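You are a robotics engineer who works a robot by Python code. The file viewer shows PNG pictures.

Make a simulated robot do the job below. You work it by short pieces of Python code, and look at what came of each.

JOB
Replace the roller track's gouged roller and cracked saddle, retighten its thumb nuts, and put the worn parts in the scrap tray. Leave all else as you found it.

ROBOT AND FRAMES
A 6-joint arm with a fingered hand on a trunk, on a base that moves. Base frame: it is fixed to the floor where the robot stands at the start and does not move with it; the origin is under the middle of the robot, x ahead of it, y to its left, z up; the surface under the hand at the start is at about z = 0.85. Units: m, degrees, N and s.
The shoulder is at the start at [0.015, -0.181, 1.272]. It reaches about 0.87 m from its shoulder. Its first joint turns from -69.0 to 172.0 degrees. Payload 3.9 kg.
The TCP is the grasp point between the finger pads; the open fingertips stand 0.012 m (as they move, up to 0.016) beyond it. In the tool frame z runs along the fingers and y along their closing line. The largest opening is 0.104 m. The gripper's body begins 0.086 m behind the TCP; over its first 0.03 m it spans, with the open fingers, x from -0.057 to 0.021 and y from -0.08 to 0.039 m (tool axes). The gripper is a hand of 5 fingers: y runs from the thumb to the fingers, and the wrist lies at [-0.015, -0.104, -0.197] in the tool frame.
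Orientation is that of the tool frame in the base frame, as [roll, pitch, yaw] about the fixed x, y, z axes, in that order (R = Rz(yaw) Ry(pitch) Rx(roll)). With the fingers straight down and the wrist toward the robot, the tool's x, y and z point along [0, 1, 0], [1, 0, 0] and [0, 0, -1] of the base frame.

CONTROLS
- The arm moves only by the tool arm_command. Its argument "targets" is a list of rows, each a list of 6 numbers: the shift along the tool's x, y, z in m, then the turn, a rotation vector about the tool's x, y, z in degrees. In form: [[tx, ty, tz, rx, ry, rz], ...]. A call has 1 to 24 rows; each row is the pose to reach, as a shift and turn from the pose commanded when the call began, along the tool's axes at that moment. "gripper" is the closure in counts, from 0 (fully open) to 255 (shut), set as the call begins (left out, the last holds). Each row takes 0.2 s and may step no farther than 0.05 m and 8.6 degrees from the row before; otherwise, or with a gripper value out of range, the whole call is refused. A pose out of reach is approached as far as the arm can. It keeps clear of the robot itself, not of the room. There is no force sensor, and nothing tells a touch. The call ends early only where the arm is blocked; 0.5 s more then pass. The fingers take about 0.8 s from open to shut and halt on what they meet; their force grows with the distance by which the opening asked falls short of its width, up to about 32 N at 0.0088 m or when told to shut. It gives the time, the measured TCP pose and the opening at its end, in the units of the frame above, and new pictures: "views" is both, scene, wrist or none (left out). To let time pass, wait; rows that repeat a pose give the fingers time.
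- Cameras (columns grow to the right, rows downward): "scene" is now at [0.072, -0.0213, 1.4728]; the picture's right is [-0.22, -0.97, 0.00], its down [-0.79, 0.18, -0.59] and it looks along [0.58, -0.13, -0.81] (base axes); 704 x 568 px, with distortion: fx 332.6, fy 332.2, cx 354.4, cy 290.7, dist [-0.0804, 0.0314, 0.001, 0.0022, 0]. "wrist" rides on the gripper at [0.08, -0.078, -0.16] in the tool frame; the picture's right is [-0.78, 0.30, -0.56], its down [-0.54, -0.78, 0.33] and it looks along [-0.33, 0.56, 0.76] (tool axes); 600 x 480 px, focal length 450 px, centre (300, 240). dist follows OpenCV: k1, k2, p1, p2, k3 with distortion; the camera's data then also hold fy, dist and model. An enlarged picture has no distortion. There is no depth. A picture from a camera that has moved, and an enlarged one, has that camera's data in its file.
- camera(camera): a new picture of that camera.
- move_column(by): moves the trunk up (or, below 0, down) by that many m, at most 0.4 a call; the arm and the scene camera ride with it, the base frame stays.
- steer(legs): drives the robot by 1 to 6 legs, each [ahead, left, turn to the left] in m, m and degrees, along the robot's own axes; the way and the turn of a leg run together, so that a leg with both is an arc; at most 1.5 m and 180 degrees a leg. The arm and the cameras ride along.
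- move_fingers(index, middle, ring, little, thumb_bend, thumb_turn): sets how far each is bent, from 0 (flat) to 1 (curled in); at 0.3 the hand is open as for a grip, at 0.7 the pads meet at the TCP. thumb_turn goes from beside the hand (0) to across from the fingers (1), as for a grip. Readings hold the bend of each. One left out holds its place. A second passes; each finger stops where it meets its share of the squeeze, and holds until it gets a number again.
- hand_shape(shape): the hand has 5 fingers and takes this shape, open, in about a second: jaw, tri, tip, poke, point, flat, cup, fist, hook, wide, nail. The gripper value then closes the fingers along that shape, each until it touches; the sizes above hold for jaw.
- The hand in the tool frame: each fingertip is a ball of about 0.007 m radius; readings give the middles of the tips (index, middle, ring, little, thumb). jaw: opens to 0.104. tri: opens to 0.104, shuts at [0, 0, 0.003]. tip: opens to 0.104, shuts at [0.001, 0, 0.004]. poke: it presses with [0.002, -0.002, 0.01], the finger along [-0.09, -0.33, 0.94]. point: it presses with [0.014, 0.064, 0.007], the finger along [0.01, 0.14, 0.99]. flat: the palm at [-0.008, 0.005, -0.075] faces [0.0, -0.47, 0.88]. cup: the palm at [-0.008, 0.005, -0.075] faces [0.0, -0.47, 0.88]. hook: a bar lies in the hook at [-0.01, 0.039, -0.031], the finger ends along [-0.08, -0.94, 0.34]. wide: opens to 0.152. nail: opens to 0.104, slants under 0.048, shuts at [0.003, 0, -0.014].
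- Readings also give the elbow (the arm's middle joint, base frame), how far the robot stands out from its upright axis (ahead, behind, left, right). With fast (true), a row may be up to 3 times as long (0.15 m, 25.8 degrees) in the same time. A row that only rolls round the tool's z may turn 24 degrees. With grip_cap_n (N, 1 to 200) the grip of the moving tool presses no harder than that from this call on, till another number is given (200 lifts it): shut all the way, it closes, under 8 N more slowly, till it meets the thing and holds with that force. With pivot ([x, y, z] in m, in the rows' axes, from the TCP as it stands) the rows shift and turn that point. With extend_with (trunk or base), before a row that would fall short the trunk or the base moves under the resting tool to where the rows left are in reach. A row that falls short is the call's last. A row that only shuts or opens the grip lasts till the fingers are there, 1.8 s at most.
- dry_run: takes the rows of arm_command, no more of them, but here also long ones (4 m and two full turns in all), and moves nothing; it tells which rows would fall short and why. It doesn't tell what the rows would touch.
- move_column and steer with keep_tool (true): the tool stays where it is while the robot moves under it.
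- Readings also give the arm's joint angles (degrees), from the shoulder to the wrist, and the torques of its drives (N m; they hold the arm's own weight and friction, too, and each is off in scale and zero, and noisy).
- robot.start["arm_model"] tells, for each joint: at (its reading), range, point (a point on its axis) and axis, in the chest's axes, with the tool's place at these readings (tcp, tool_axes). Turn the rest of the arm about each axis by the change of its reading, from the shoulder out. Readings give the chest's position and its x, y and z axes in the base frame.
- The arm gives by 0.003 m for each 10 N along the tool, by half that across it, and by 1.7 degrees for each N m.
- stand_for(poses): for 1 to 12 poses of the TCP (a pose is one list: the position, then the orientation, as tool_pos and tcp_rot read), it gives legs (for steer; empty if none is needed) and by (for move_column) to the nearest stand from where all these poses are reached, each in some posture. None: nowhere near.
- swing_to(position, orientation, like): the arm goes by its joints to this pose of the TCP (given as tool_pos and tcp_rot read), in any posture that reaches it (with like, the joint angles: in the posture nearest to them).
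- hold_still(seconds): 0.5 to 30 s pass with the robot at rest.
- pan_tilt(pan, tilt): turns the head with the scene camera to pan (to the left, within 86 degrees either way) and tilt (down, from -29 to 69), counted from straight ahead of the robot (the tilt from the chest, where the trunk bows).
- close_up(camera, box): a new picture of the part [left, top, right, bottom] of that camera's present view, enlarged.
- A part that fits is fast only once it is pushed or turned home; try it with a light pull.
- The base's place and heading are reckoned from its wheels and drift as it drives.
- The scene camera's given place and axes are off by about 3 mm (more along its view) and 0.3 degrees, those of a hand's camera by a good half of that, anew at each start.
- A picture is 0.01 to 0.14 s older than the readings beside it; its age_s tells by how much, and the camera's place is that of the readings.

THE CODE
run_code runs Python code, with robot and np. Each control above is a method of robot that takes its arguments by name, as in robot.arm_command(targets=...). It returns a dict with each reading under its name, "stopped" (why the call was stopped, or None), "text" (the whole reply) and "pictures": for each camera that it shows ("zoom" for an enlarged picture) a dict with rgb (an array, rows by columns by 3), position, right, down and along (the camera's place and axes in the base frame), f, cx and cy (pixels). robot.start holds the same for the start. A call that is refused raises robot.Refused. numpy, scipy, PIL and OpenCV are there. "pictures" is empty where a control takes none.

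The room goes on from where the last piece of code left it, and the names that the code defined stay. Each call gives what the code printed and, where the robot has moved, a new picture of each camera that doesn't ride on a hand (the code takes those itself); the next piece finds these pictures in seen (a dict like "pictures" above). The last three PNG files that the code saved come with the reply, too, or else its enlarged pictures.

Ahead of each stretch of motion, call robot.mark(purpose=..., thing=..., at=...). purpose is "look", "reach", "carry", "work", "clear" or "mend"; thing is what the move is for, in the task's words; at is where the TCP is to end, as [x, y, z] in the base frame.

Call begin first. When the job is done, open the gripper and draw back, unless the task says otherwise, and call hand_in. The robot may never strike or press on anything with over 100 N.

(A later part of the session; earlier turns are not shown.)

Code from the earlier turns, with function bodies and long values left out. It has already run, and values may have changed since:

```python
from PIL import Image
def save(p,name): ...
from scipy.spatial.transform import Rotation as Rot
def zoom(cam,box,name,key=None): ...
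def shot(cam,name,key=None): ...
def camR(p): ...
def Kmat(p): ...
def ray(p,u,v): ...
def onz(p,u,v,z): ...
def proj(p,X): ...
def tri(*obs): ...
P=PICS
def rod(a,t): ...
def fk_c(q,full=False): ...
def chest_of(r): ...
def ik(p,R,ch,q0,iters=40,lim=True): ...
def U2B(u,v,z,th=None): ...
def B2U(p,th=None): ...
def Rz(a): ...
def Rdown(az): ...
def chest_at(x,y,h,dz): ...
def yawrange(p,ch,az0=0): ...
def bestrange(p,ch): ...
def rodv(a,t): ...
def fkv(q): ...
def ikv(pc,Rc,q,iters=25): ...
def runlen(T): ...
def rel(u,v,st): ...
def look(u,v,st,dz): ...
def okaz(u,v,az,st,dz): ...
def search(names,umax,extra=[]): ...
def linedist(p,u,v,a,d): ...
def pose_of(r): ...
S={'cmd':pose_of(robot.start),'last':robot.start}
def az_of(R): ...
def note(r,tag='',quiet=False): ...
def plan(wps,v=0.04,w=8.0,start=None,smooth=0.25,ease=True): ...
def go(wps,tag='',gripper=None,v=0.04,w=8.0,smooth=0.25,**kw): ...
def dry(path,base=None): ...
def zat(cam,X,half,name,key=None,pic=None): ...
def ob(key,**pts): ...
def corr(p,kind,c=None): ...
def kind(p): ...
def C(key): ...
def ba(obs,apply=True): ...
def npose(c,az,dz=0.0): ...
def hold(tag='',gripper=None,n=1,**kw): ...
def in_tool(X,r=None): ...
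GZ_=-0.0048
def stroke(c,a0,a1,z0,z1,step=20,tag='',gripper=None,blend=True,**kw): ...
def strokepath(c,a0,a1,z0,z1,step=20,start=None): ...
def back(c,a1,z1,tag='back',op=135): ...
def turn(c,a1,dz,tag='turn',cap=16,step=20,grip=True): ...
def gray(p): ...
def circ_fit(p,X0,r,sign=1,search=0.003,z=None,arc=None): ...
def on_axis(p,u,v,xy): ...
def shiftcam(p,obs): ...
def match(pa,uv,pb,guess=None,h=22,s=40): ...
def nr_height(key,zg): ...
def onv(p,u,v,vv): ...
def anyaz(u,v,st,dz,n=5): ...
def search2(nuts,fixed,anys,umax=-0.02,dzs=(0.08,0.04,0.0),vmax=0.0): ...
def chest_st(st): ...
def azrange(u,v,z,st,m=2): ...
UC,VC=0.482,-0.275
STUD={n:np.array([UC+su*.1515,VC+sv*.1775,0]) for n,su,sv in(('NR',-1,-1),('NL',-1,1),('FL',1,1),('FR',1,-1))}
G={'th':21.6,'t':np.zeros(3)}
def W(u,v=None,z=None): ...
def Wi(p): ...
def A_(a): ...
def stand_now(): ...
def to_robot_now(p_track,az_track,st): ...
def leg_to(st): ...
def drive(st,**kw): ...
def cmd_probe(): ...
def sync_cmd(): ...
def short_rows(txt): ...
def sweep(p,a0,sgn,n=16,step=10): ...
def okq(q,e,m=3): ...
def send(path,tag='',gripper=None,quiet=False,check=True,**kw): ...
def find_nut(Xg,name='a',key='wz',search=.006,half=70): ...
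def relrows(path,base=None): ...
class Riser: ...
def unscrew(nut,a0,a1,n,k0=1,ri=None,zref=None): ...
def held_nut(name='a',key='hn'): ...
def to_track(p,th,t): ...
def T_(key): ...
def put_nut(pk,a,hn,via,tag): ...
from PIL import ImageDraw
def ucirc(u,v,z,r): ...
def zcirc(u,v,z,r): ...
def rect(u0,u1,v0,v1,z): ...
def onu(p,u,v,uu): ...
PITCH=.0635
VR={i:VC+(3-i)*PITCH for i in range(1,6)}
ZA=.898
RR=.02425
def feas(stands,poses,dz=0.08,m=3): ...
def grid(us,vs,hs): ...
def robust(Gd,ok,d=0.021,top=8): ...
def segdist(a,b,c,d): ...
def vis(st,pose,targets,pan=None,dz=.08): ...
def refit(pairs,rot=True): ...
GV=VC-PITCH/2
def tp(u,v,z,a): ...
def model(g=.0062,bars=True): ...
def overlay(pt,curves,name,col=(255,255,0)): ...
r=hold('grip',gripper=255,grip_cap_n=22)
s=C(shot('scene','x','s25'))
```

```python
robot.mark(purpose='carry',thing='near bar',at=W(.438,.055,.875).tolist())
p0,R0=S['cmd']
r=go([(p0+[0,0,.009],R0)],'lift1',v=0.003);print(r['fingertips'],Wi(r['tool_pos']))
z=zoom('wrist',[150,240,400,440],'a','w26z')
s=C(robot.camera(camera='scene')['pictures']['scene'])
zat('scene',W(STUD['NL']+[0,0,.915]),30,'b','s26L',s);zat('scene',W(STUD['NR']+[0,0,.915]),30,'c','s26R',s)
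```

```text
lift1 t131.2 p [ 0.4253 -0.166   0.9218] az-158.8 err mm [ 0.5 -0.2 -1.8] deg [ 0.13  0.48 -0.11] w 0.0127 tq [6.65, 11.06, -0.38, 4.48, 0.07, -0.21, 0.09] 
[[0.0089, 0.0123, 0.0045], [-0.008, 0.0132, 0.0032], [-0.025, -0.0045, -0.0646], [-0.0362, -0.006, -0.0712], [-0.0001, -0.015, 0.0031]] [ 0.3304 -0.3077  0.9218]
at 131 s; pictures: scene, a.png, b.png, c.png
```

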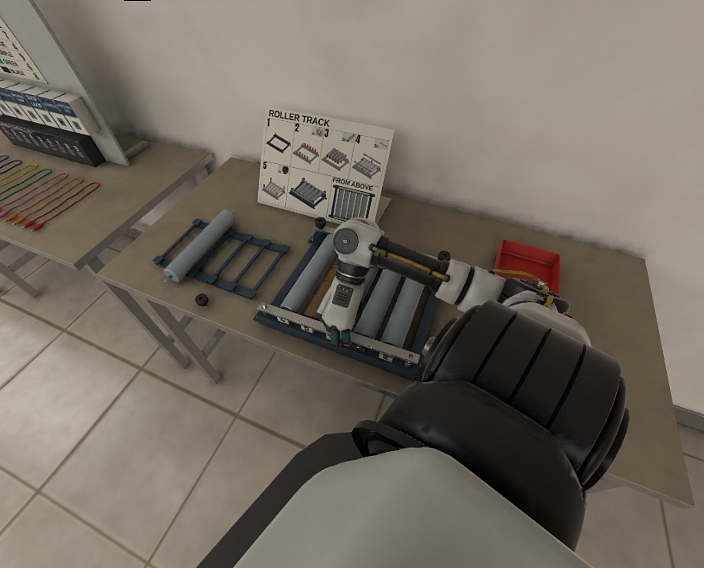

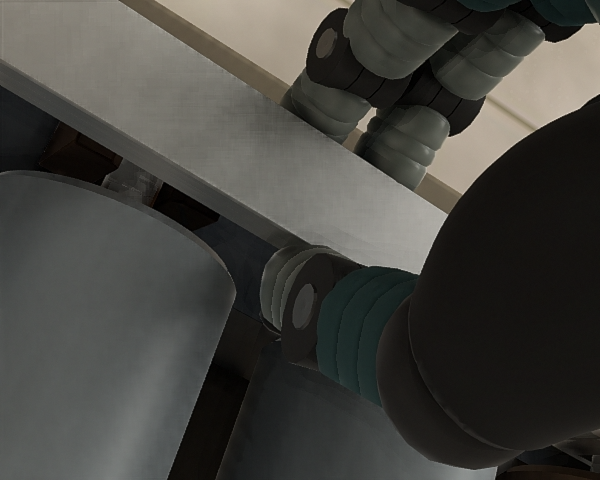

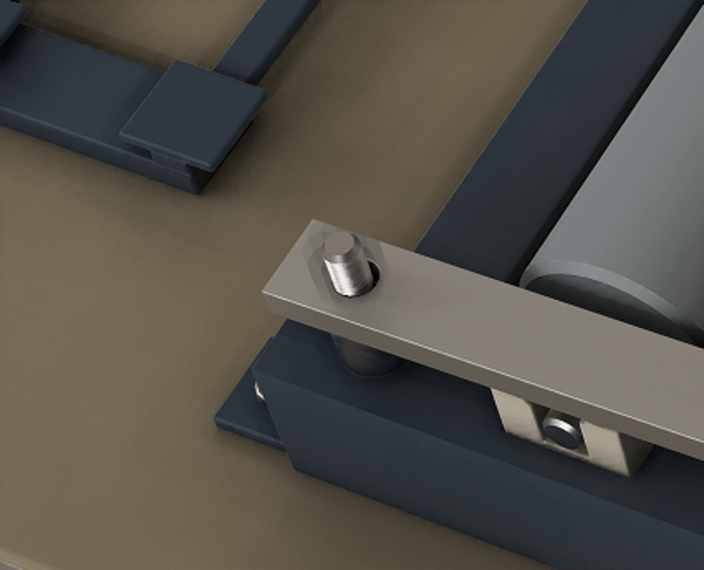

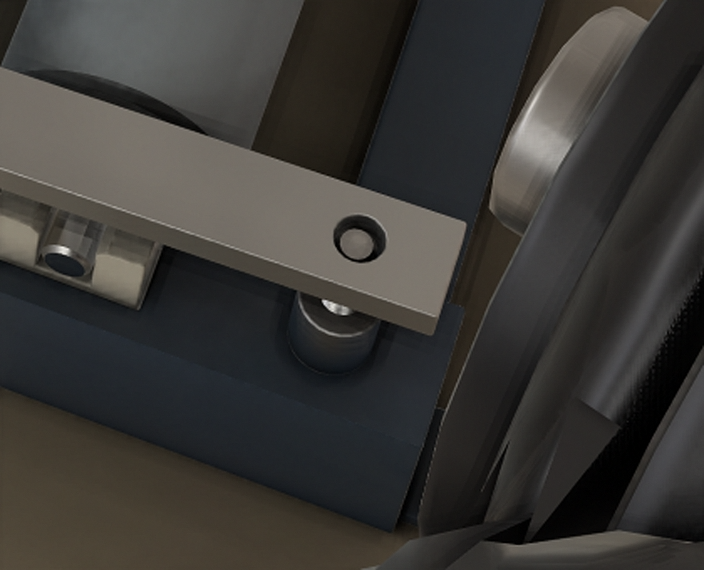

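```python
def rot_t(axis,deg): return Rot.from_rotvec(Rz(G['th'])@np.array(axis,float)*np.radians(deg)).as_matrix()
p0,R0=S['cmd']
r=go([(p0+[0,0,.003],rot_t([1,0,0],3.0)@R0)],'lift2',v=0.002,w=1.2);print(r['fingertips'],Wi(r['tool_pos']))
z=zoom('wrist',[150,240,400,440],'a','w27z')
s=C(robot.camera(camera='scene')['pictures']['scene'])
zat('scene',W(STUD['NL']+[0,0,.915]),30,'b','s27L',s);zat('scene',W(STUD['NR']+[0,0,.915]),30,'c','s27R',s)
```

```text
lift2 t132.3 p [ 0.4246 -0.1656  0.9247] az-158.8 err mm [-0.2  0.2 -1.9] deg [ 0.24  0.2  -0.1 ] w 0.0127 tq [6.63, 11.08, -0.13, 4.55, 0.2, 0.18, -0.04] 
[[0.0089, 0.0123, 0.0045], [-0.008, 0.0132, 0.0032], [-0.025, -0.0045, -0.0646], [-0.0362, -0.006, -0.0712], [-0.0006, -0.0166, 0.0024]] [ 0.3299 -0.307   0.9247]
at 132 s; pictures: scene, a.png, b.png, c.png
```

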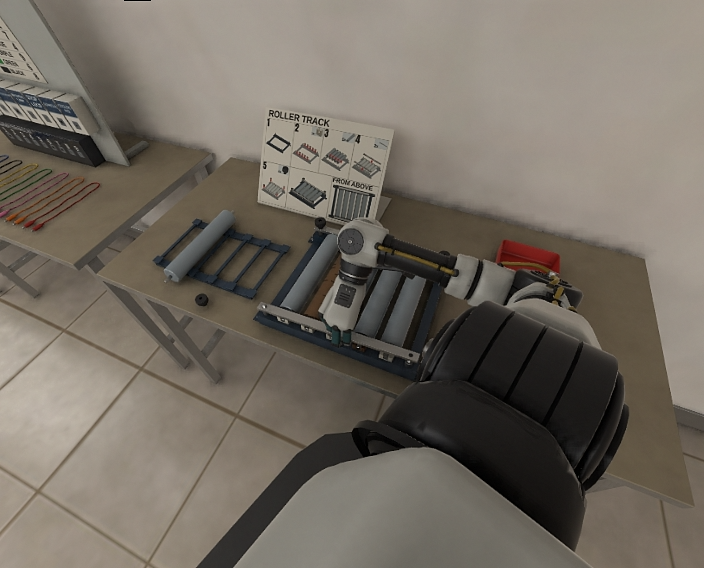

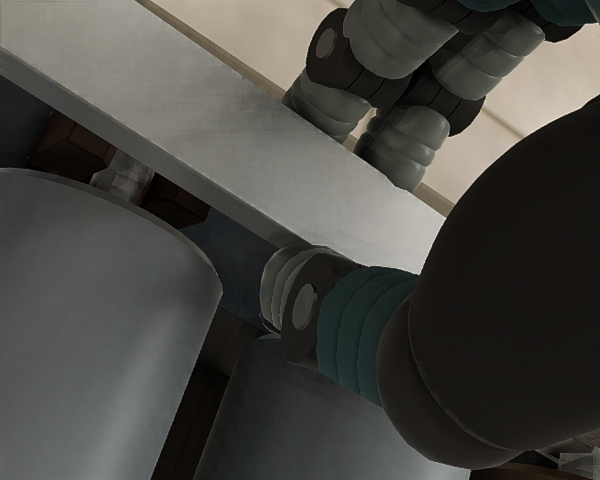

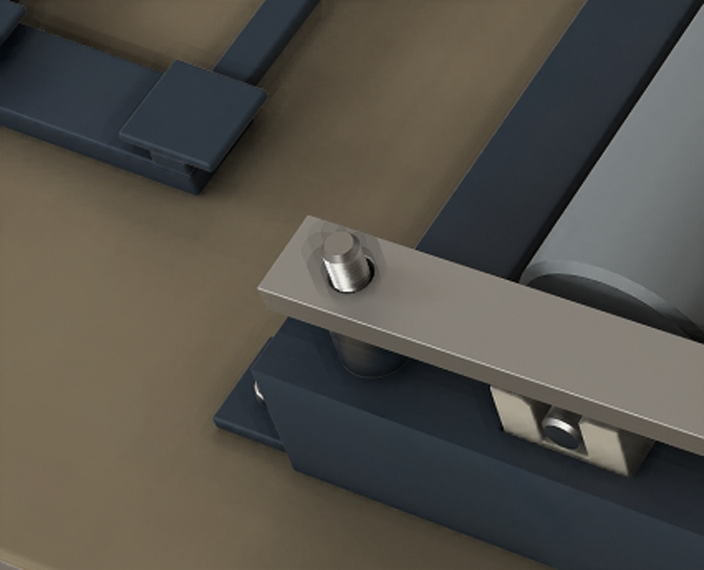

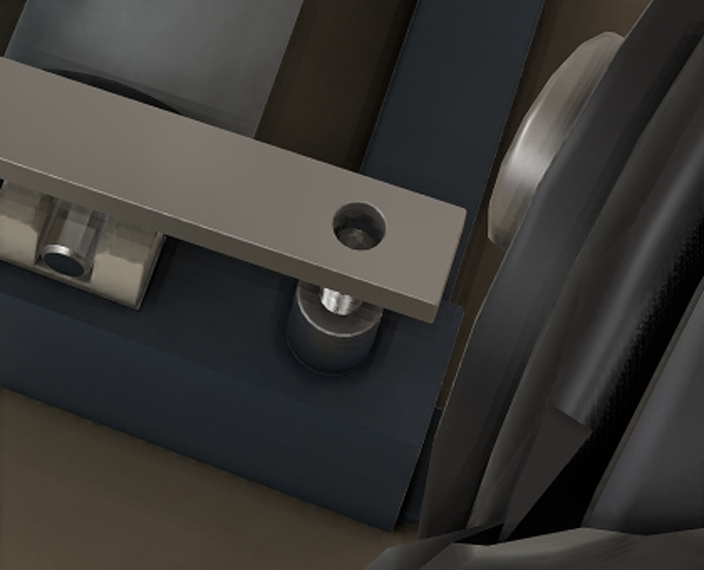

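```python
p0,R0=S['cmd']
r=send([S['cmd']]+plan([(p0+[0,0,.007],R0)],v=0.0025),'lift3',gripper=255,grip_cap_n=32);print(r['fingertips'],Wi(r['tool_pos']))
z=zoom('wrist',[150,240,400,440],'a','w28z')
s=C(robot.camera(camera='scene')['pictures']['scene'])
zat('scene',W(STUD['NL']+[0,0,.915]),30,'b','s28L',s);zat('scene',W(STUD['NR']+[0,0,.915]),30,'c','s28R',s)
```

```text
lift3 t134.5 p [ 0.4255 -0.1651  0.9318] az-158.6 err mm [ 0.7  0.7 -1.8] deg [0.34 0.24 0.1 ] w 0.011 tq [7.25, 10.48, -0.39, 4.15, 0.13, 0.13, 0.05] 
[[0.0066, 0.0123, 0.0037], [-0.0089, 0.0118, 0.0028], [-0.0248, -0.0045, -0.0651], [-0.0362, -0.006, -0.0712], [-0.0014, -0.0173, 0.0031]] [ 0.3309 -0.3069  0.9318]
at 135 s; pictures: scene, a.png, b.png, c.png
```

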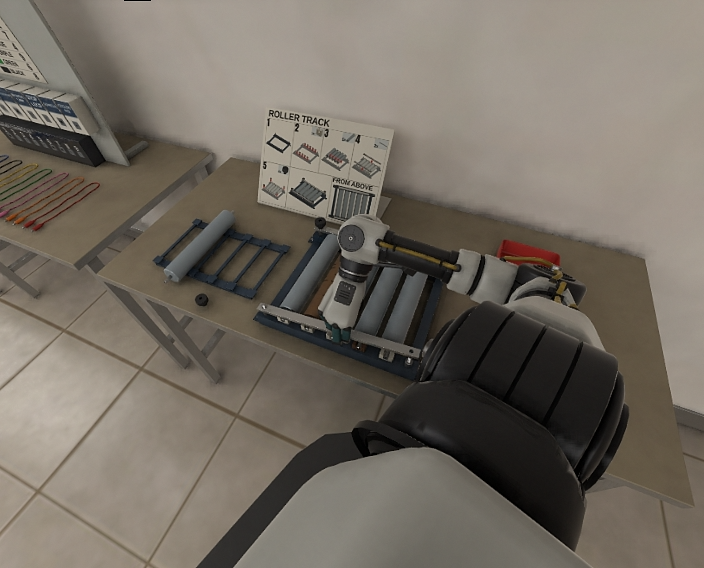

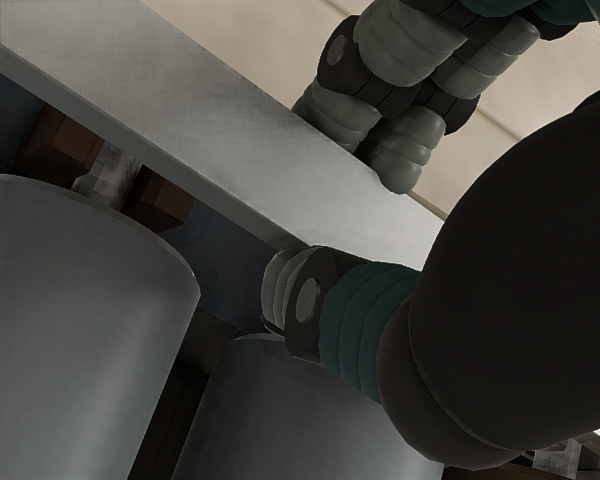

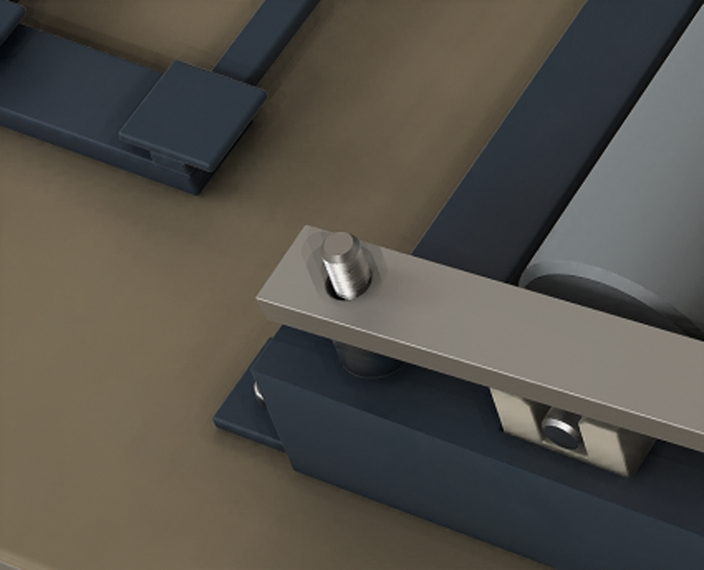

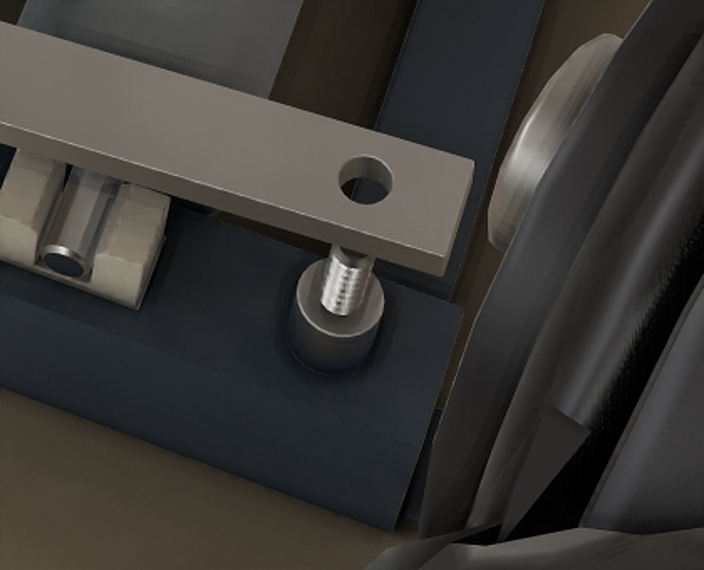

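```python
def rel_stud(key,stud,tip_uv,uv,z):
    p=T_(key);p=shiftcam(p,[(np.r_[STUD[stud][:2],.9265],*tip_uv)]);return (onz(p,*uv,z)-np.r_[STUD[stud][:2],z])*1e3
for k,uv,z in(('s25R',(347,272),.9125),('s26R',(360,239),.929),('s27R',(359,226),.934),('s28R',(365,179),.946)):
    print(k,rel_stud(k,'NR',(356,242),uv,z).round(1))
robot.mark(purpose='mend',thing='near bar',at=W(.3305,GV,.912).tolist())
p0,R0=S['cmd']
r=go([(p0+[0,0,-.005]+Rz(G['th'])@[-.0015,0,0],rot_t([1,0,0],-3.0)@R0)],'lower1',v=0.003,w=1.5);print(r['fingertips'],Wi(r['tool_pos']))
z=zoom('wrist',[150,240,400,440],'a','w29z')
s=C(robot.camera(camera='scene')['pictures']['scene'])
zat('scene',W(STUD['NL']+[0,0,.915]),30,'b','s29L',s);zat('scene',W(STUD['NR']+[0,0,.915]),30,'c','s29R',s)
```

```text
s25R [1.2 0.1 0. ]
s26R [-0.5 -0.5  0. ]
s27R [-0.8  0.3  0. ]
s28R [1.8 1.6 0. ]
lower1 t135.7 p [ 0.4225 -0.1659  0.926 ] az-158.7 err mm [-0.9  0.4 -2.6] deg [ 0.26  0.42 -0.01] w 0.0114 tq [7.41, 10.65, -0.71, 4.57, 0.06, -0.06, 0.19] 
[[0.0081, 0.0122, 0.0037], [-0.0139, 0.0123, 0.0032], [-0.0248, -0.0045, -0.0651], [-0.0362, -0.006, -0.0712], [-0.0014, -0.0173, 0.0031]] [ 0.3278 -0.3066  0.926 ]
at 136 s; pictures: scene, a.png, b.png, c.png
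```

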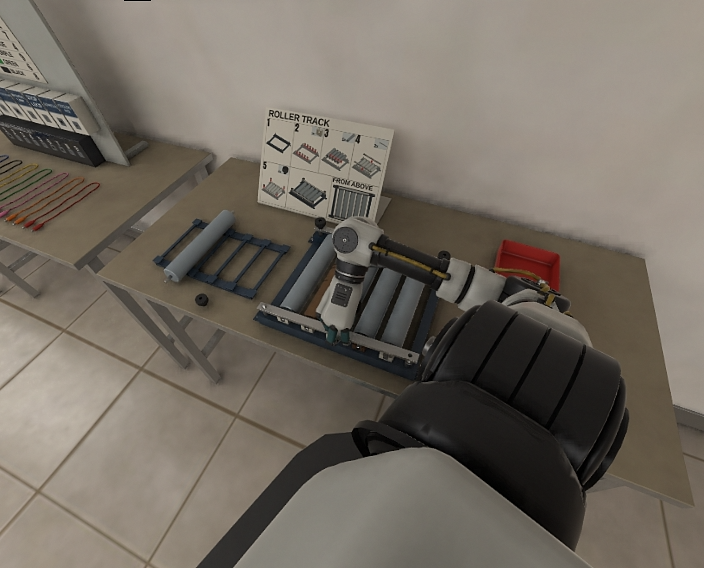

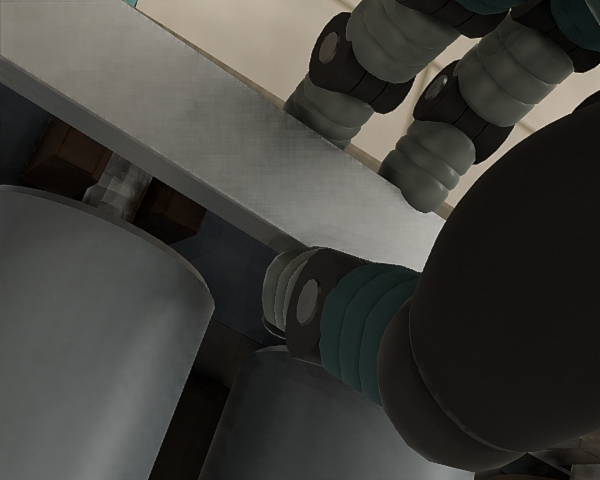

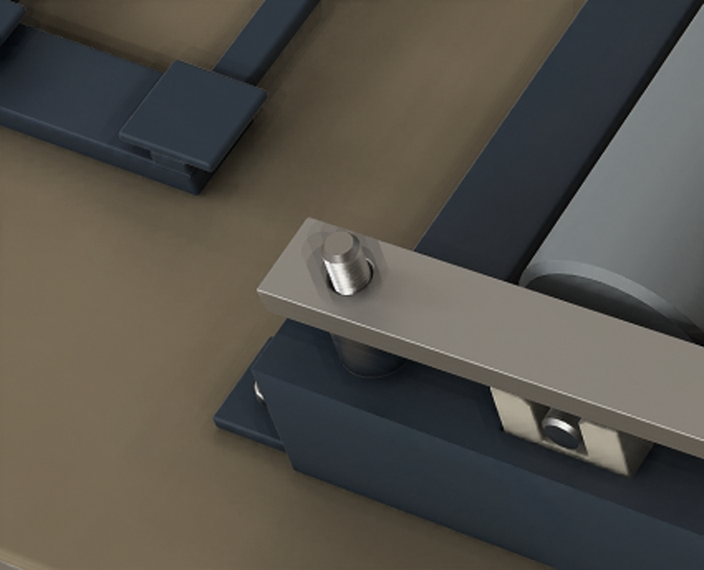

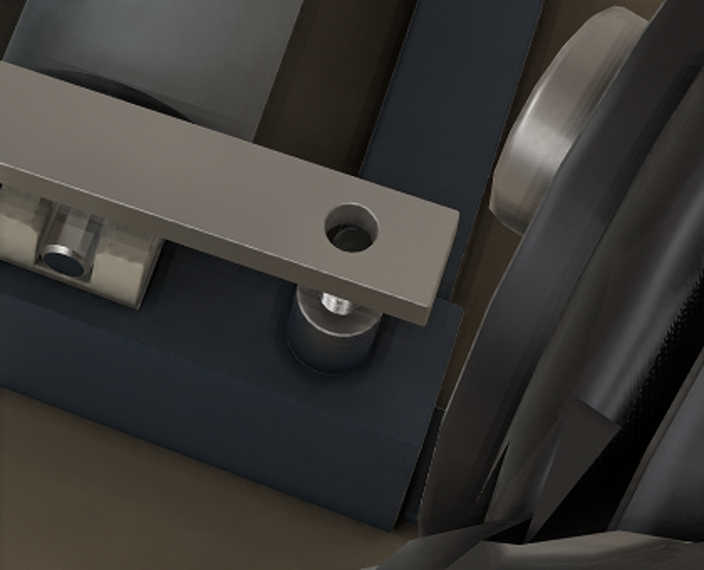

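```python
for z in(.934,.936):print(rel_stud('s29R','NR',(355,242),(351,227),z).round(1))
p0,R0=S['cmd']
d=Rz(G['th'])@[.0012,-.0012,0]
r=go([(p0+d,R0),(p0+d+[0,0,-.006],R0)],'lower2',v=0.002);print(r['fingertips'],Wi(r['tool_pos']))
z=zoom('wrist',[150,240,400,440],'a','w30z')
s=C(robot.camera(camera='scene')['pictures']['scene'])
zat('scene',W(STUD['NL']+[0,0,.915]),30,'b','s30L',s);zat('scene',W(STUD['NR']+[0,0,.915]),30,'c','s30R',s)
```

```text
[-1.4  1.4  0. ]
[-2.5  1.3  0. ]
lower2 t137.0 p [ 0.4263 -0.166   0.9256] az-159.0 err mm [1.4 1.  3. ] deg [ 0.24  0.2  -0.31] w 0.0111 tq [4.53, 8.52, -0.33, 3.15, 0.07, -0.02, -0.06] 
[[0.0073, 0.0114, 0.0044], [-0.0096, 0.0108, 0.0026], [-0.0248, -0.0045, -0.0651], [-0.0362, -0.006, -0.0712], [-0.002, -0.0172, 0.0018]] [ 0.3313 -0.308   0.9256]
at 137 s; pictures: scene, a.png, b.png, c.png
```

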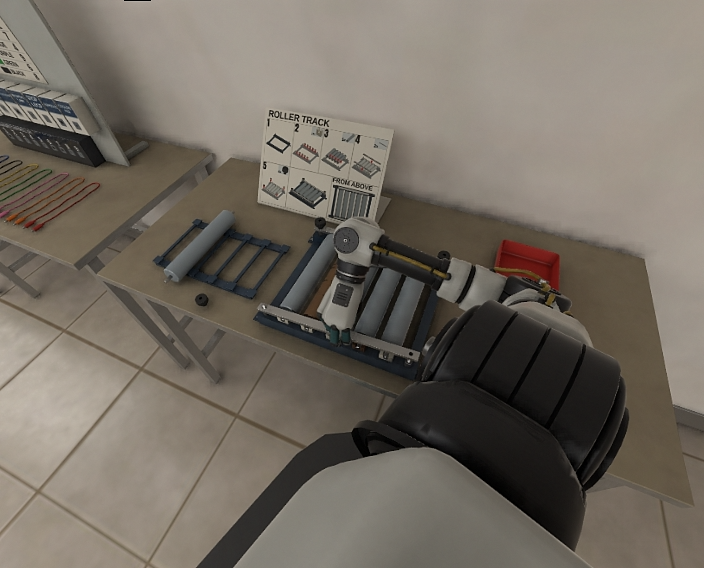

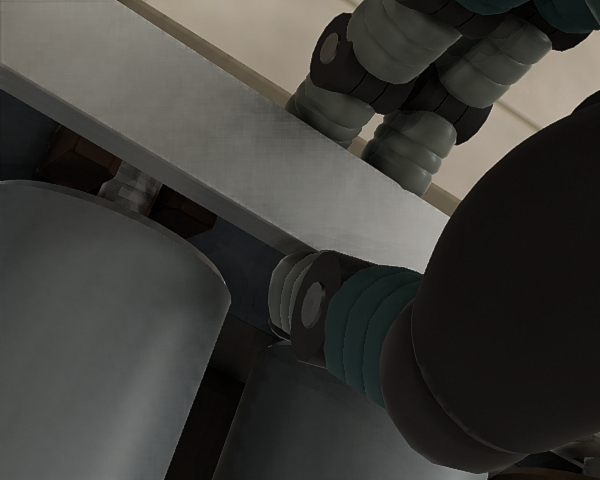

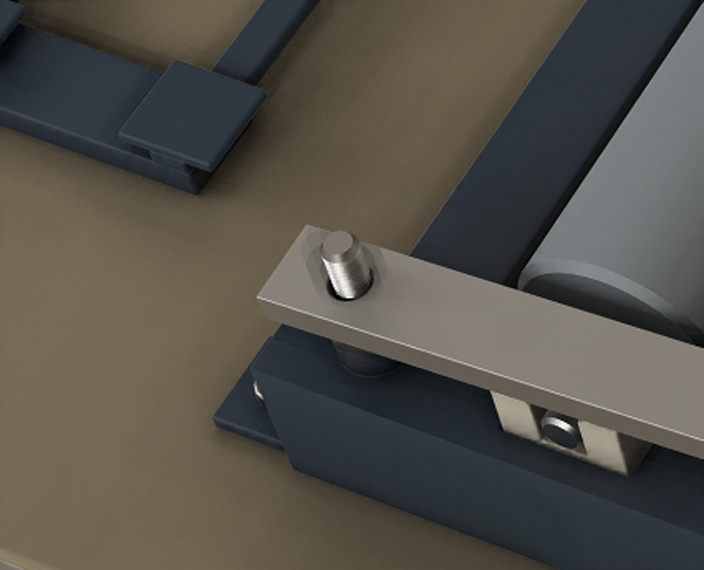

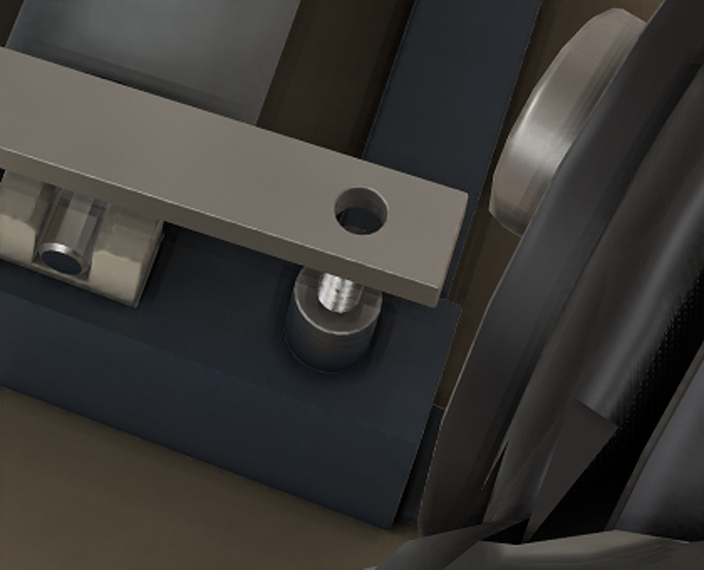

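```python
print(rel_stud('s30R','NR',(353,239),(361,211),.9325).round(1))
p0,R0=S['cmd']
d=Rz(G['th'])@[-.0010,0,0]
r=go([(p0+d+[0,0,.0035],R0)],'ease',v=0.002);print(r['fingertips'],Wi(r['tool_pos']))
s=C(robot.camera(camera='scene')['pictures']['scene'])
zat('scene',W(STUD['NL']+[0,0,.915]),30,'b','s31L',s);zat('scene',W(STUD['NR']+[0,0,.915]),30,'c','s31R',s)
```

```text
[ 2.6  0.1 -0. ]
ease t138.1 p [ 0.4244 -0.1673  0.9237] az-159.0 err mm [ 0.4  0.  -2.4] deg [ 0.21  0.29 -0.31] w 0.0111 tq [7.4, 10.68, -0.67, 4.58, 0.31, -0.11, 0.05] 
[[0.0079, 0.012, 0.0037], [-0.0096, 0.0108, 0.0026], [-0.0248, -0.0045, -0.0651], [-0.0362, -0.006, -0.0712], [-0.002, -0.0172, 0.0018]] [ 0.3291 -0.3085  0.9237]
at 138 s; pictures: scene, b.png, c.png
```

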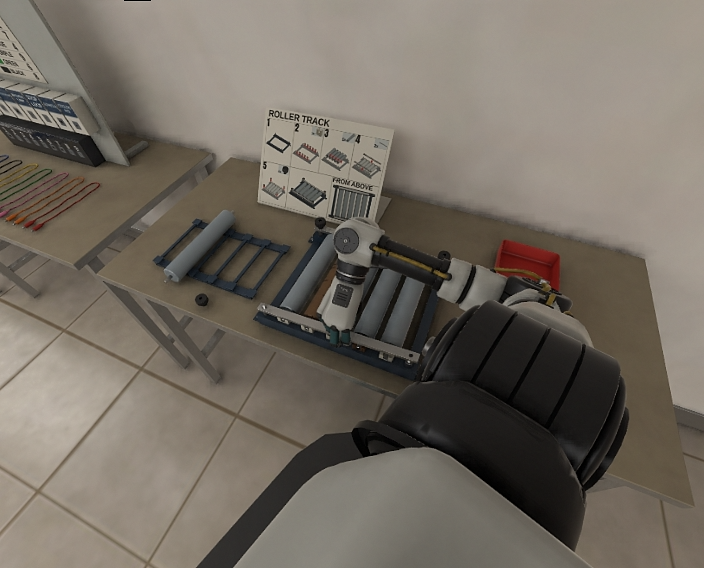

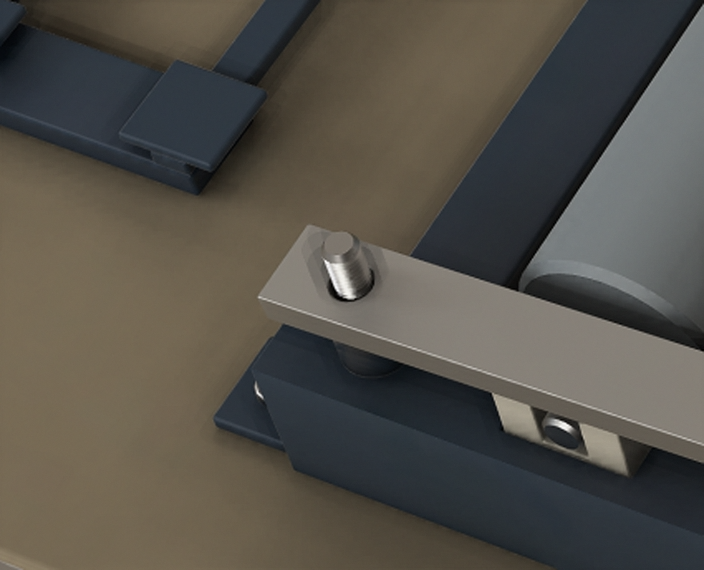

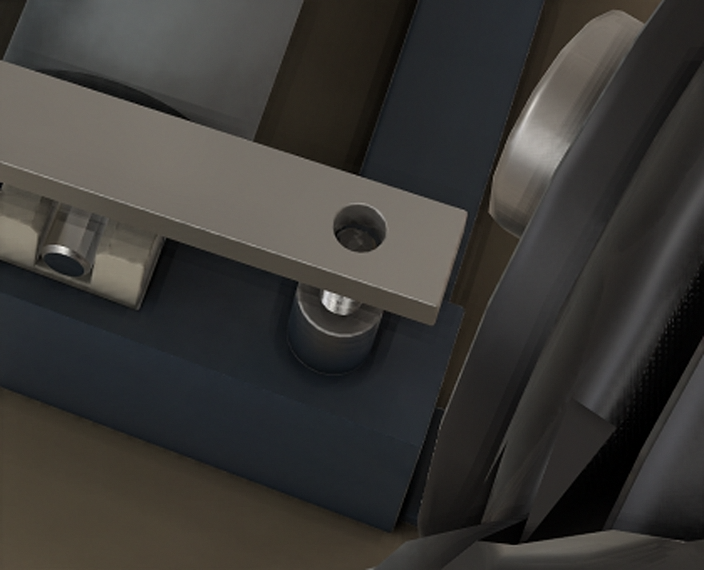

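```python
p0,R0=S['cmd']
r=go([(p0+[0,0,-.004],R0)],'lower3',v=0.002);print(Wi(r['tool_pos']))
if r['tool_pos'][2]<.9215:
    r=go([(p0+[0,0,-.0115],R0)],'lower4',v=0.003);print(Wi(r['tool_pos']))
s=C(robot.camera(camera='scene')['pictures']['scene'])
zat('scene',W(STUD['NL']+[0,0,.915]),30,'b','s32L',s);zat('scene',W(STUD['NR']+[0,0,.915]),30,'c','s32R',s)
z=zoom('wrist',[150,240,400,440],'a','w32z')
```

```text
lower3 t139.2 p [ 0.4234 -0.1669  0.9199] az-159.0 err mm [-0.6  0.4 -2.2] deg [ 0.21  0.29 -0.31] w 0.0111 tq [7.55, 9.78, -0.21, 4.31, 0.14, -0.07, -0.03] 
[ 0.3283 -0.3078  0.9199]
lower4 t140.2 p [ 0.4233 -0.1671  0.913 ] az-158.9 err mm [-0.7  0.2 -1.6] deg [ 0.3   0.33 -0.21] w 0.0111 tq [6.97, 9.82, -0.13, 4.64, 0.15, -0.06, 0.05] 
[ 0.3281 -0.308   0.913 ]
at 140 s; pictures: scene, b.png, c.png, a.png
```

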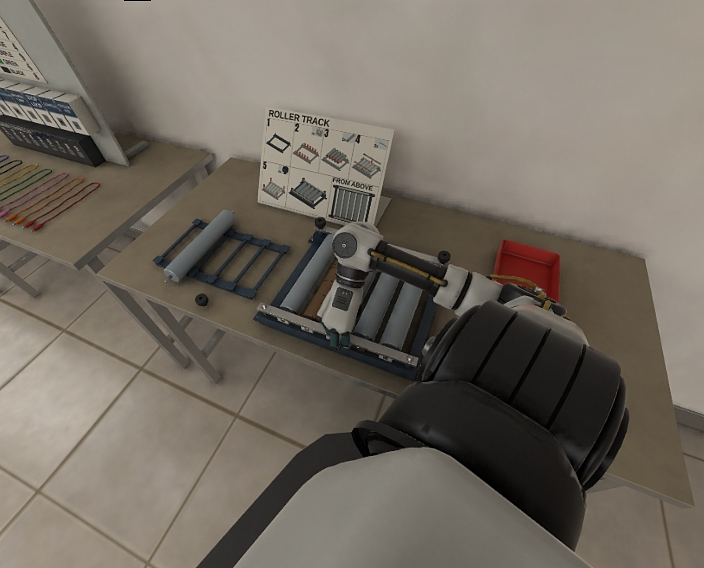

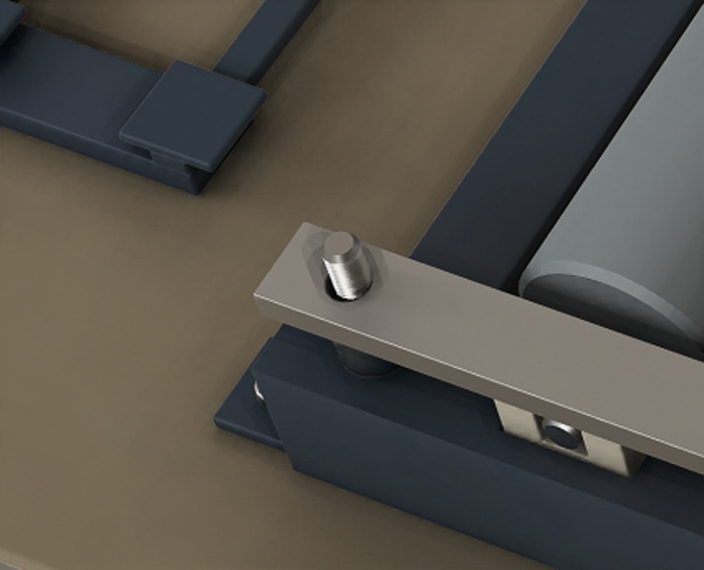

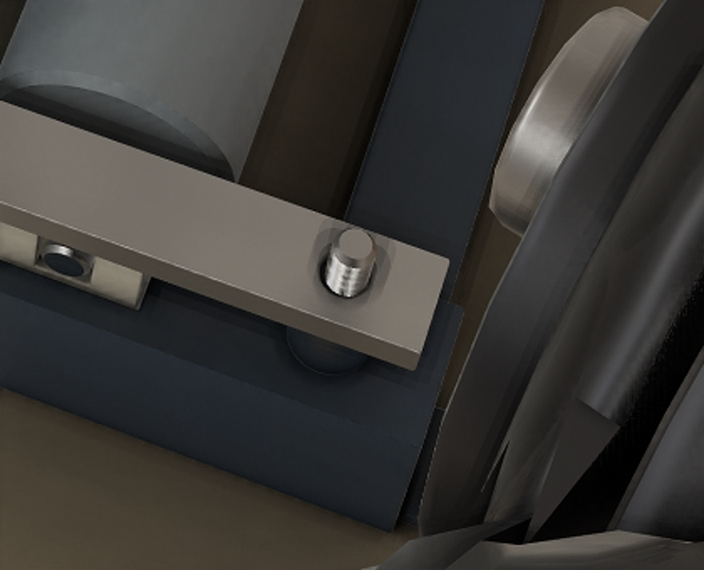

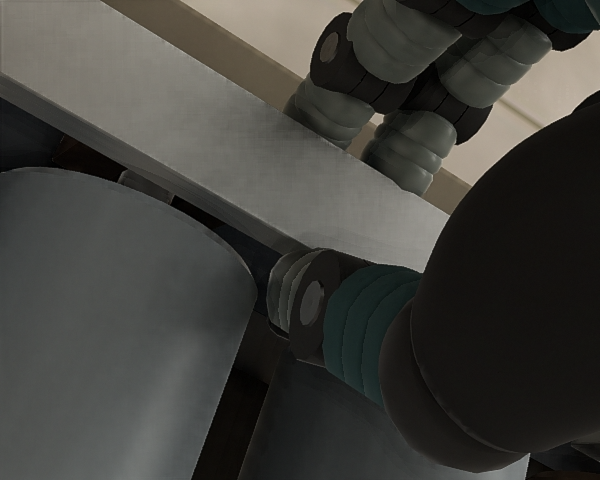

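```python
robot.mark(purpose='clear',thing='near bar',at=W(.33,-.30,.975).tolist())
p0,R0=S['cmd']
r=send([S['cmd']]+plan([(p0+[0,0,.04],R0),tp(.32,-.27,.985,172)],v=0.025),'up',gripper=165)
stF=(-.02,-.19,33)
for n in('FL','FR'):print(n,azrange(*STUD[n][:2],.937,stF),azrange(*STUD[n][:2],.97,stF))
print('swung',azrange(.725,-.439,.936,stF),azrange(.725,-.439,.90,stF),'park',azrange(.55,-.532,.875,stF),azrange(.55,-.532,.96,stF))
robot.mark(purpose='reach',thing='far left thumb nut',at=W(STUD['FL']+[0,0,.935]).tolist())
r=drive(stF);print(sync_cmd())
r=note(robot.pan_tilt(pan=-35,tilt=48))
def locate(names,search=.02):
    s=C(robot.camera(camera='scene')['pictures']['scene']);pairs=[]
    for n,nm in zip(names,'abc'):
        z=C(zat('scene',W(STUD[n]+[0,0,.92]),30,nm,'sl'+n,s))
        c,sc=circ_fit(z,W(STUD[n]+[0,0,.94]),.004,search=search);print(n,c.round(1),round(sc,2),Wi(onz(z,*c,.94))-STUD[n]);pairs.append((STUD[n],onz(z,*c,.94)))
    return pairs
pr=locate(['FL','FR'])
```

```text
up t142.7 p [ 0.401  -0.1334  0.9839] az-166.6 err mm [-0.9  1.3 -1.1] deg [0.19 0.05 0.09] w 0.0377 tq [7.52, 10.17, -0.56, 3.77, -0.01, 0.31, 0.01] 
FL [(-62, 103)] [(-72, 108)]
FR [(-122, 93)] [(-132, -127), (-107, 98)]
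swung [(-72, 43)] [(-62, 38)] park [(-137, 33), (43, 103)] [(-92, -67), (78, 128)]
drive t145.6 p [ 0.5055 -0.1066  0.9837] az153.7 err mm [-1.7  2.3 -1.3] deg [ 0.27 -0.13 -0.11] w 0.0377 tq [7.49, 10.59, -0.43, 3.84, 0.13, 0.3, 0.0] 
leg [  0.27    0.132 -39.094] now [-0.0127 -0.1918 32.5937] [0.403, 0.325, 0.287, 0.531] None
[-0.0008 -0.0004  0.0007]
 t146.8 p [ 0.5051 -0.1069  0.9824] az153.7 err mm [ 0.4  0.1 -2. ] deg [ 0.31 -0.04  0.  ] w 0.0377 tq [8.21, 10.25, -0.38, 3.77, 0.08, 0.28, 0.09] 
FL [346.2 216.9] 0.4 [ 0.0025 -0.0002  0.94  ]
FR [316.3 175.2] 0.13 [0.0156 0.0071 0.94  ]
at 147 s; pictures: scene, a.png, b.png
```

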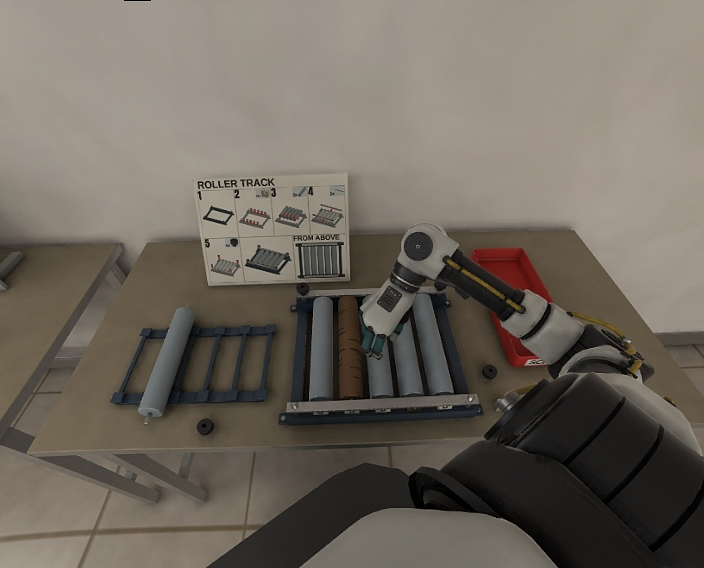

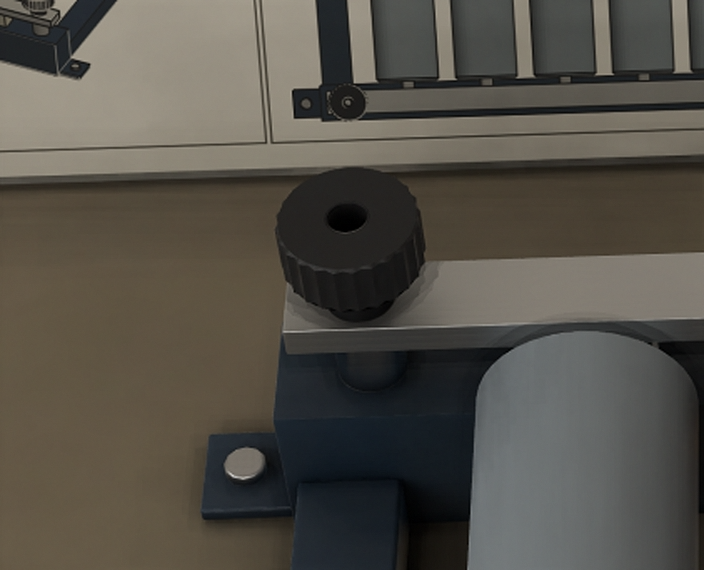

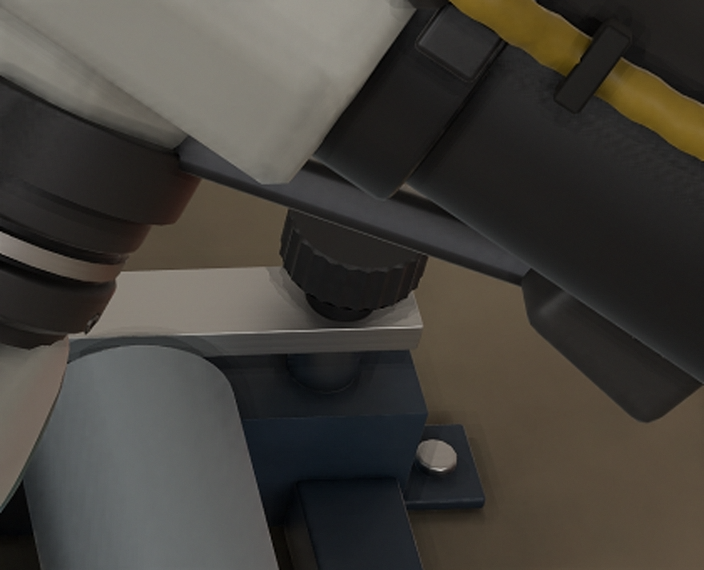

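```python
bFL=onz(C('slFL'),244,463,.857);bFR=onz(C('slFR'),436,455,.857);print(Wi(bFL),Wi(bFR))
refit([(np.array([.6335+.0007,-.0637]),bFL),(np.array([.6335+.0014,-.4863]),bFR),(STUD['FL']+[.001,0,0],pr[0][1])])
nut=W(STUD['FL']+[0,0,.94])
st=stand_now();print(st,azrange(*STUD['FL'][:2],.937,st),azrange(*STUD['FR'][:2],.937,st))
path=plan([tp(.50,-.20,.99,60),tp(.60,-.13,.985,-10),npose(nut,A_(-55),0.03)])
print(len(path),dry(path))
```

```text
[ 0.6354 -0.0641  0.857 ] [ 0.6353 -0.4866  0.857 ]
th 21.17 t [0.0067 0.0023 0.    ] res mm [[-0.2, -0.1], [-0.0, 0.0], [0.2, 0.1]]
(np.float64(-0.013775373740578729), np.float64(-0.1931265766193854), np.float64(32.73033178377119)) [(-67, 107)] [(-127, 97)]
25 every row is in reach
fingertips at the last pose, as now bent (base frame): [[0.659, 0.134, 0.967], [0.648, 0.12, 0.968], [0.613, 0.124, 1.026], [0.605, 0.116, 1.033], [0.61, 0.157, 0.968]]
at 147 s; pictures: scene
```

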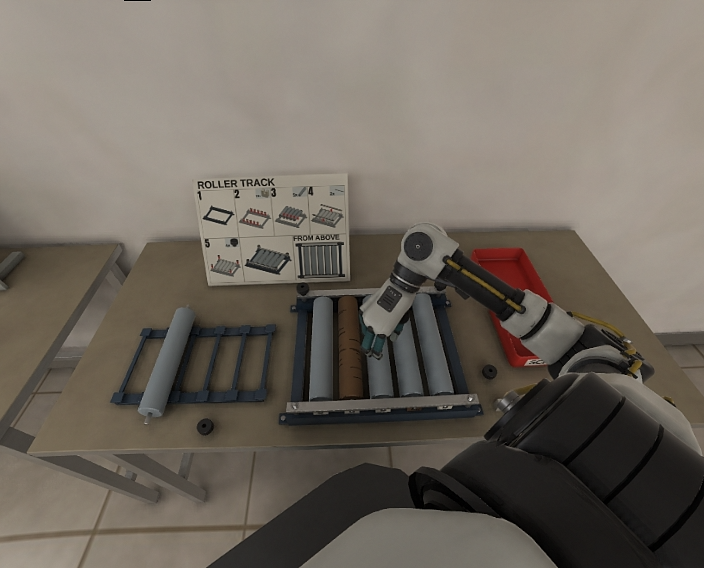

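```python
r=go([tp(.50,-.20,.99,60),tp(.60,-.13,.985,-10),npose(nut,A_(-52),0.03)],'above FL',gripper=130,w=8.4)
n2=find_nut(nut,'a','w33z');nut=0.25*nut+0.75*n2
a0,a1=A_(-58),A_(102)
r=go([npose(nut,a0,0.012),npose(nut,a0,GZ_)],'at FL',v=0.015);S['az']=a0
m0=find_nut(nut,'a','w34z');nut=0.5*(nut+m0)
robot.mark(purpose='work',thing='far left thumb nut',at=nut.tolist())
r=turn(nut,a1,0.0006,cap=32,step=18)
m1=find_nut(nut+[0,0,.0005],'b','w35z');shot('wrist','c','w35');print(r['fingertips'])
```

```text
above FL t152.0 p [0.6335 0.1416 0.9707] az-30.9 err mm [0.9 0.3 0.7] deg [ 0.17 -0.1  -0.07] w 0.0505 tq [18.42, -0.62, -0.46, 6.37, -1.37, 0.17, -0.02] 
nut px [297.9 237.6] score 0.39 off mm [0.2 1.8 0. ]
at FL t153.7 p [0.634  0.1431 0.9353] az-36.9 err mm [1.2 0.4 0.1] deg [ 0.04 -0.28 -0.07] w 0.0505 tq [18.76, -1.27, -0.36, 6.39, -1.45, -0.1, 0.02] 
nut px [296.  250.9] score 0.39 off mm [-1.1  2.2  0. ]
turn t157.3 p [0.6319 0.1416 0.9355] az123.4 err mm [ 0.1  0.2 -0.3] deg [0.44 0.05 0.23] w 0.0196 tq [19.13, 2.73, -0.38, 6.72, -0.2, 0.48, -0.05] 
nut px [297.8 240.8] score 0.42 off mm [-0.5 -1.8  0. ]
[[0.01, 0.0171, 0.0035], [-0.0103, 0.0166, 0.0026], [-0.0245, -0.0034, -0.0652], [-0.0368, -0.0053, -0.0709], [0.0012, -0.02, 0.0027]]
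at 157 s; pictures: scene, a.png, b.png, c.png
```

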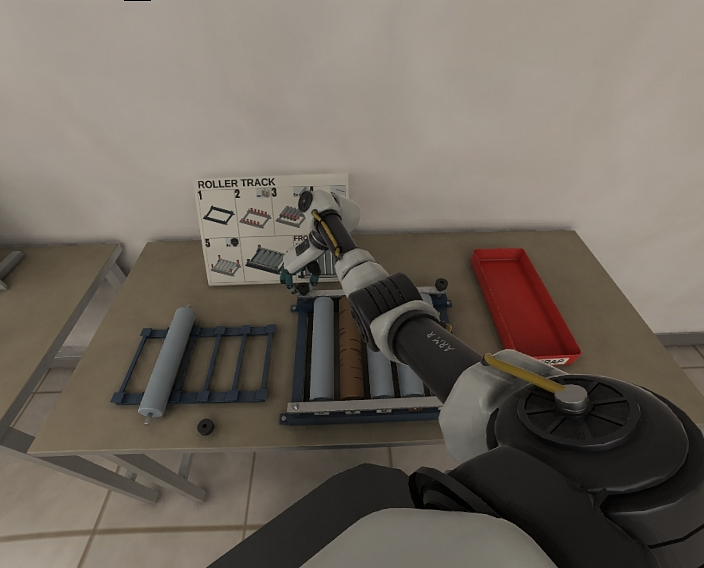

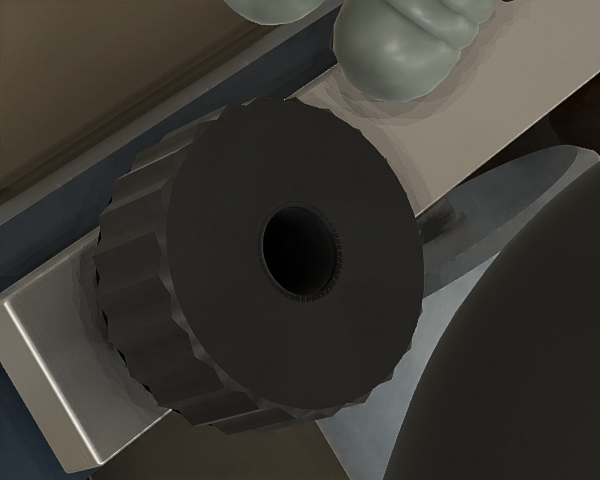

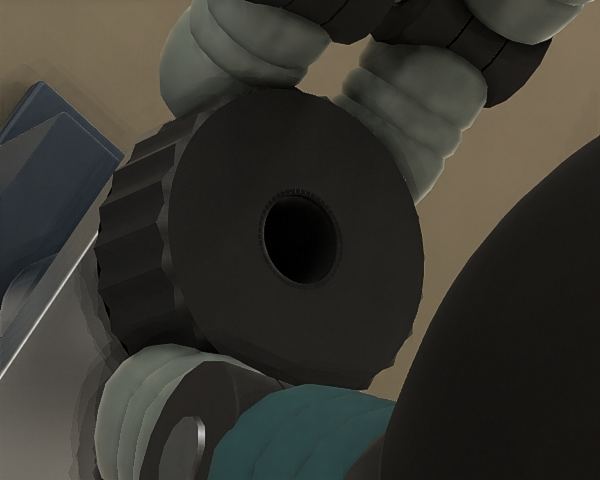

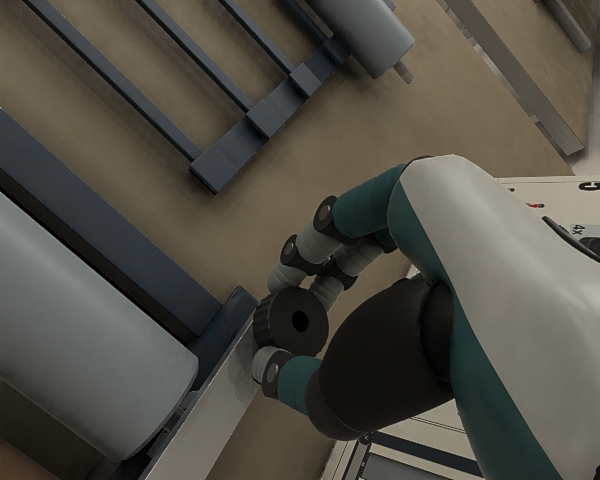

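```python
nut[:2]=0.5*(m0[:2]+m1[:2]);NUTPOS={'FL':nut.copy()}
fullw=P['w35'];ri=Riser([150,250,370,426],[(240,287,.854),(197,362,.90)],'refFL')
z1=ri.meas(nut,.9405,pic=ri.ref);print(z1)
for k in(1,2):
    back(nut,a0,GZ_+k*.00055-.0005);turn(nut,a1,.0007)
    m=ri.meas(nut,z1[0]+k*.00055);print('rise mm %.2f'%((m[0]-z1[0])*1e3),m[1:])
zat('scene',nut-[0,0,.02],30,'b','s36')
```

```text
(np.float64(0.9387960684613221), [1.0, 1.0], np.float64(0.38))
back t160.9 p [0.632  0.1434 0.9365] az-37.0 err mm [ 0.2 -0.   1.3] deg [ 0.14  0.02 -0.17] w 0.0493 tq [19.83, -0.49, -0.41, 6.17, -1.38, 0.06, 0.01] 
turn t164.6 p [0.6314 0.1415 0.9372] az123.1 err mm [0.1 0.4 1.3] deg [ 0.36 -0.   -0.07] w 0.0241 tq [18.32, 2.55, -0.59, 6.79, 0.09, 0.22, 0.03] 
rise mm 0.38 ([0.98, 0.99], np.float64(0.38))
back t168.0 p [0.6319 0.1442 0.937 ] az-37.1 err mm [0.1 0.8 1.2] deg [ 0.34  0.12 -0.27] w 0.049 tq [18.83, -0.55, -0.46, 6.52, -1.3, -0.14, 0.05] 
turn t171.5 p [0.6315 0.1418 0.9375] az123.4 err mm [0.2 0.7 1. ] deg [ 0.14 -0.03  0.23] w 0.0239 tq [18.19, 1.88, -0.37, 5.85, 0.06, -0.07, 0.03] 
rise mm 1.08 ([0.97, 0.99], np.float64(0.38))
at 172 s; pictures: scene, ref.png, a.png, b.png
```

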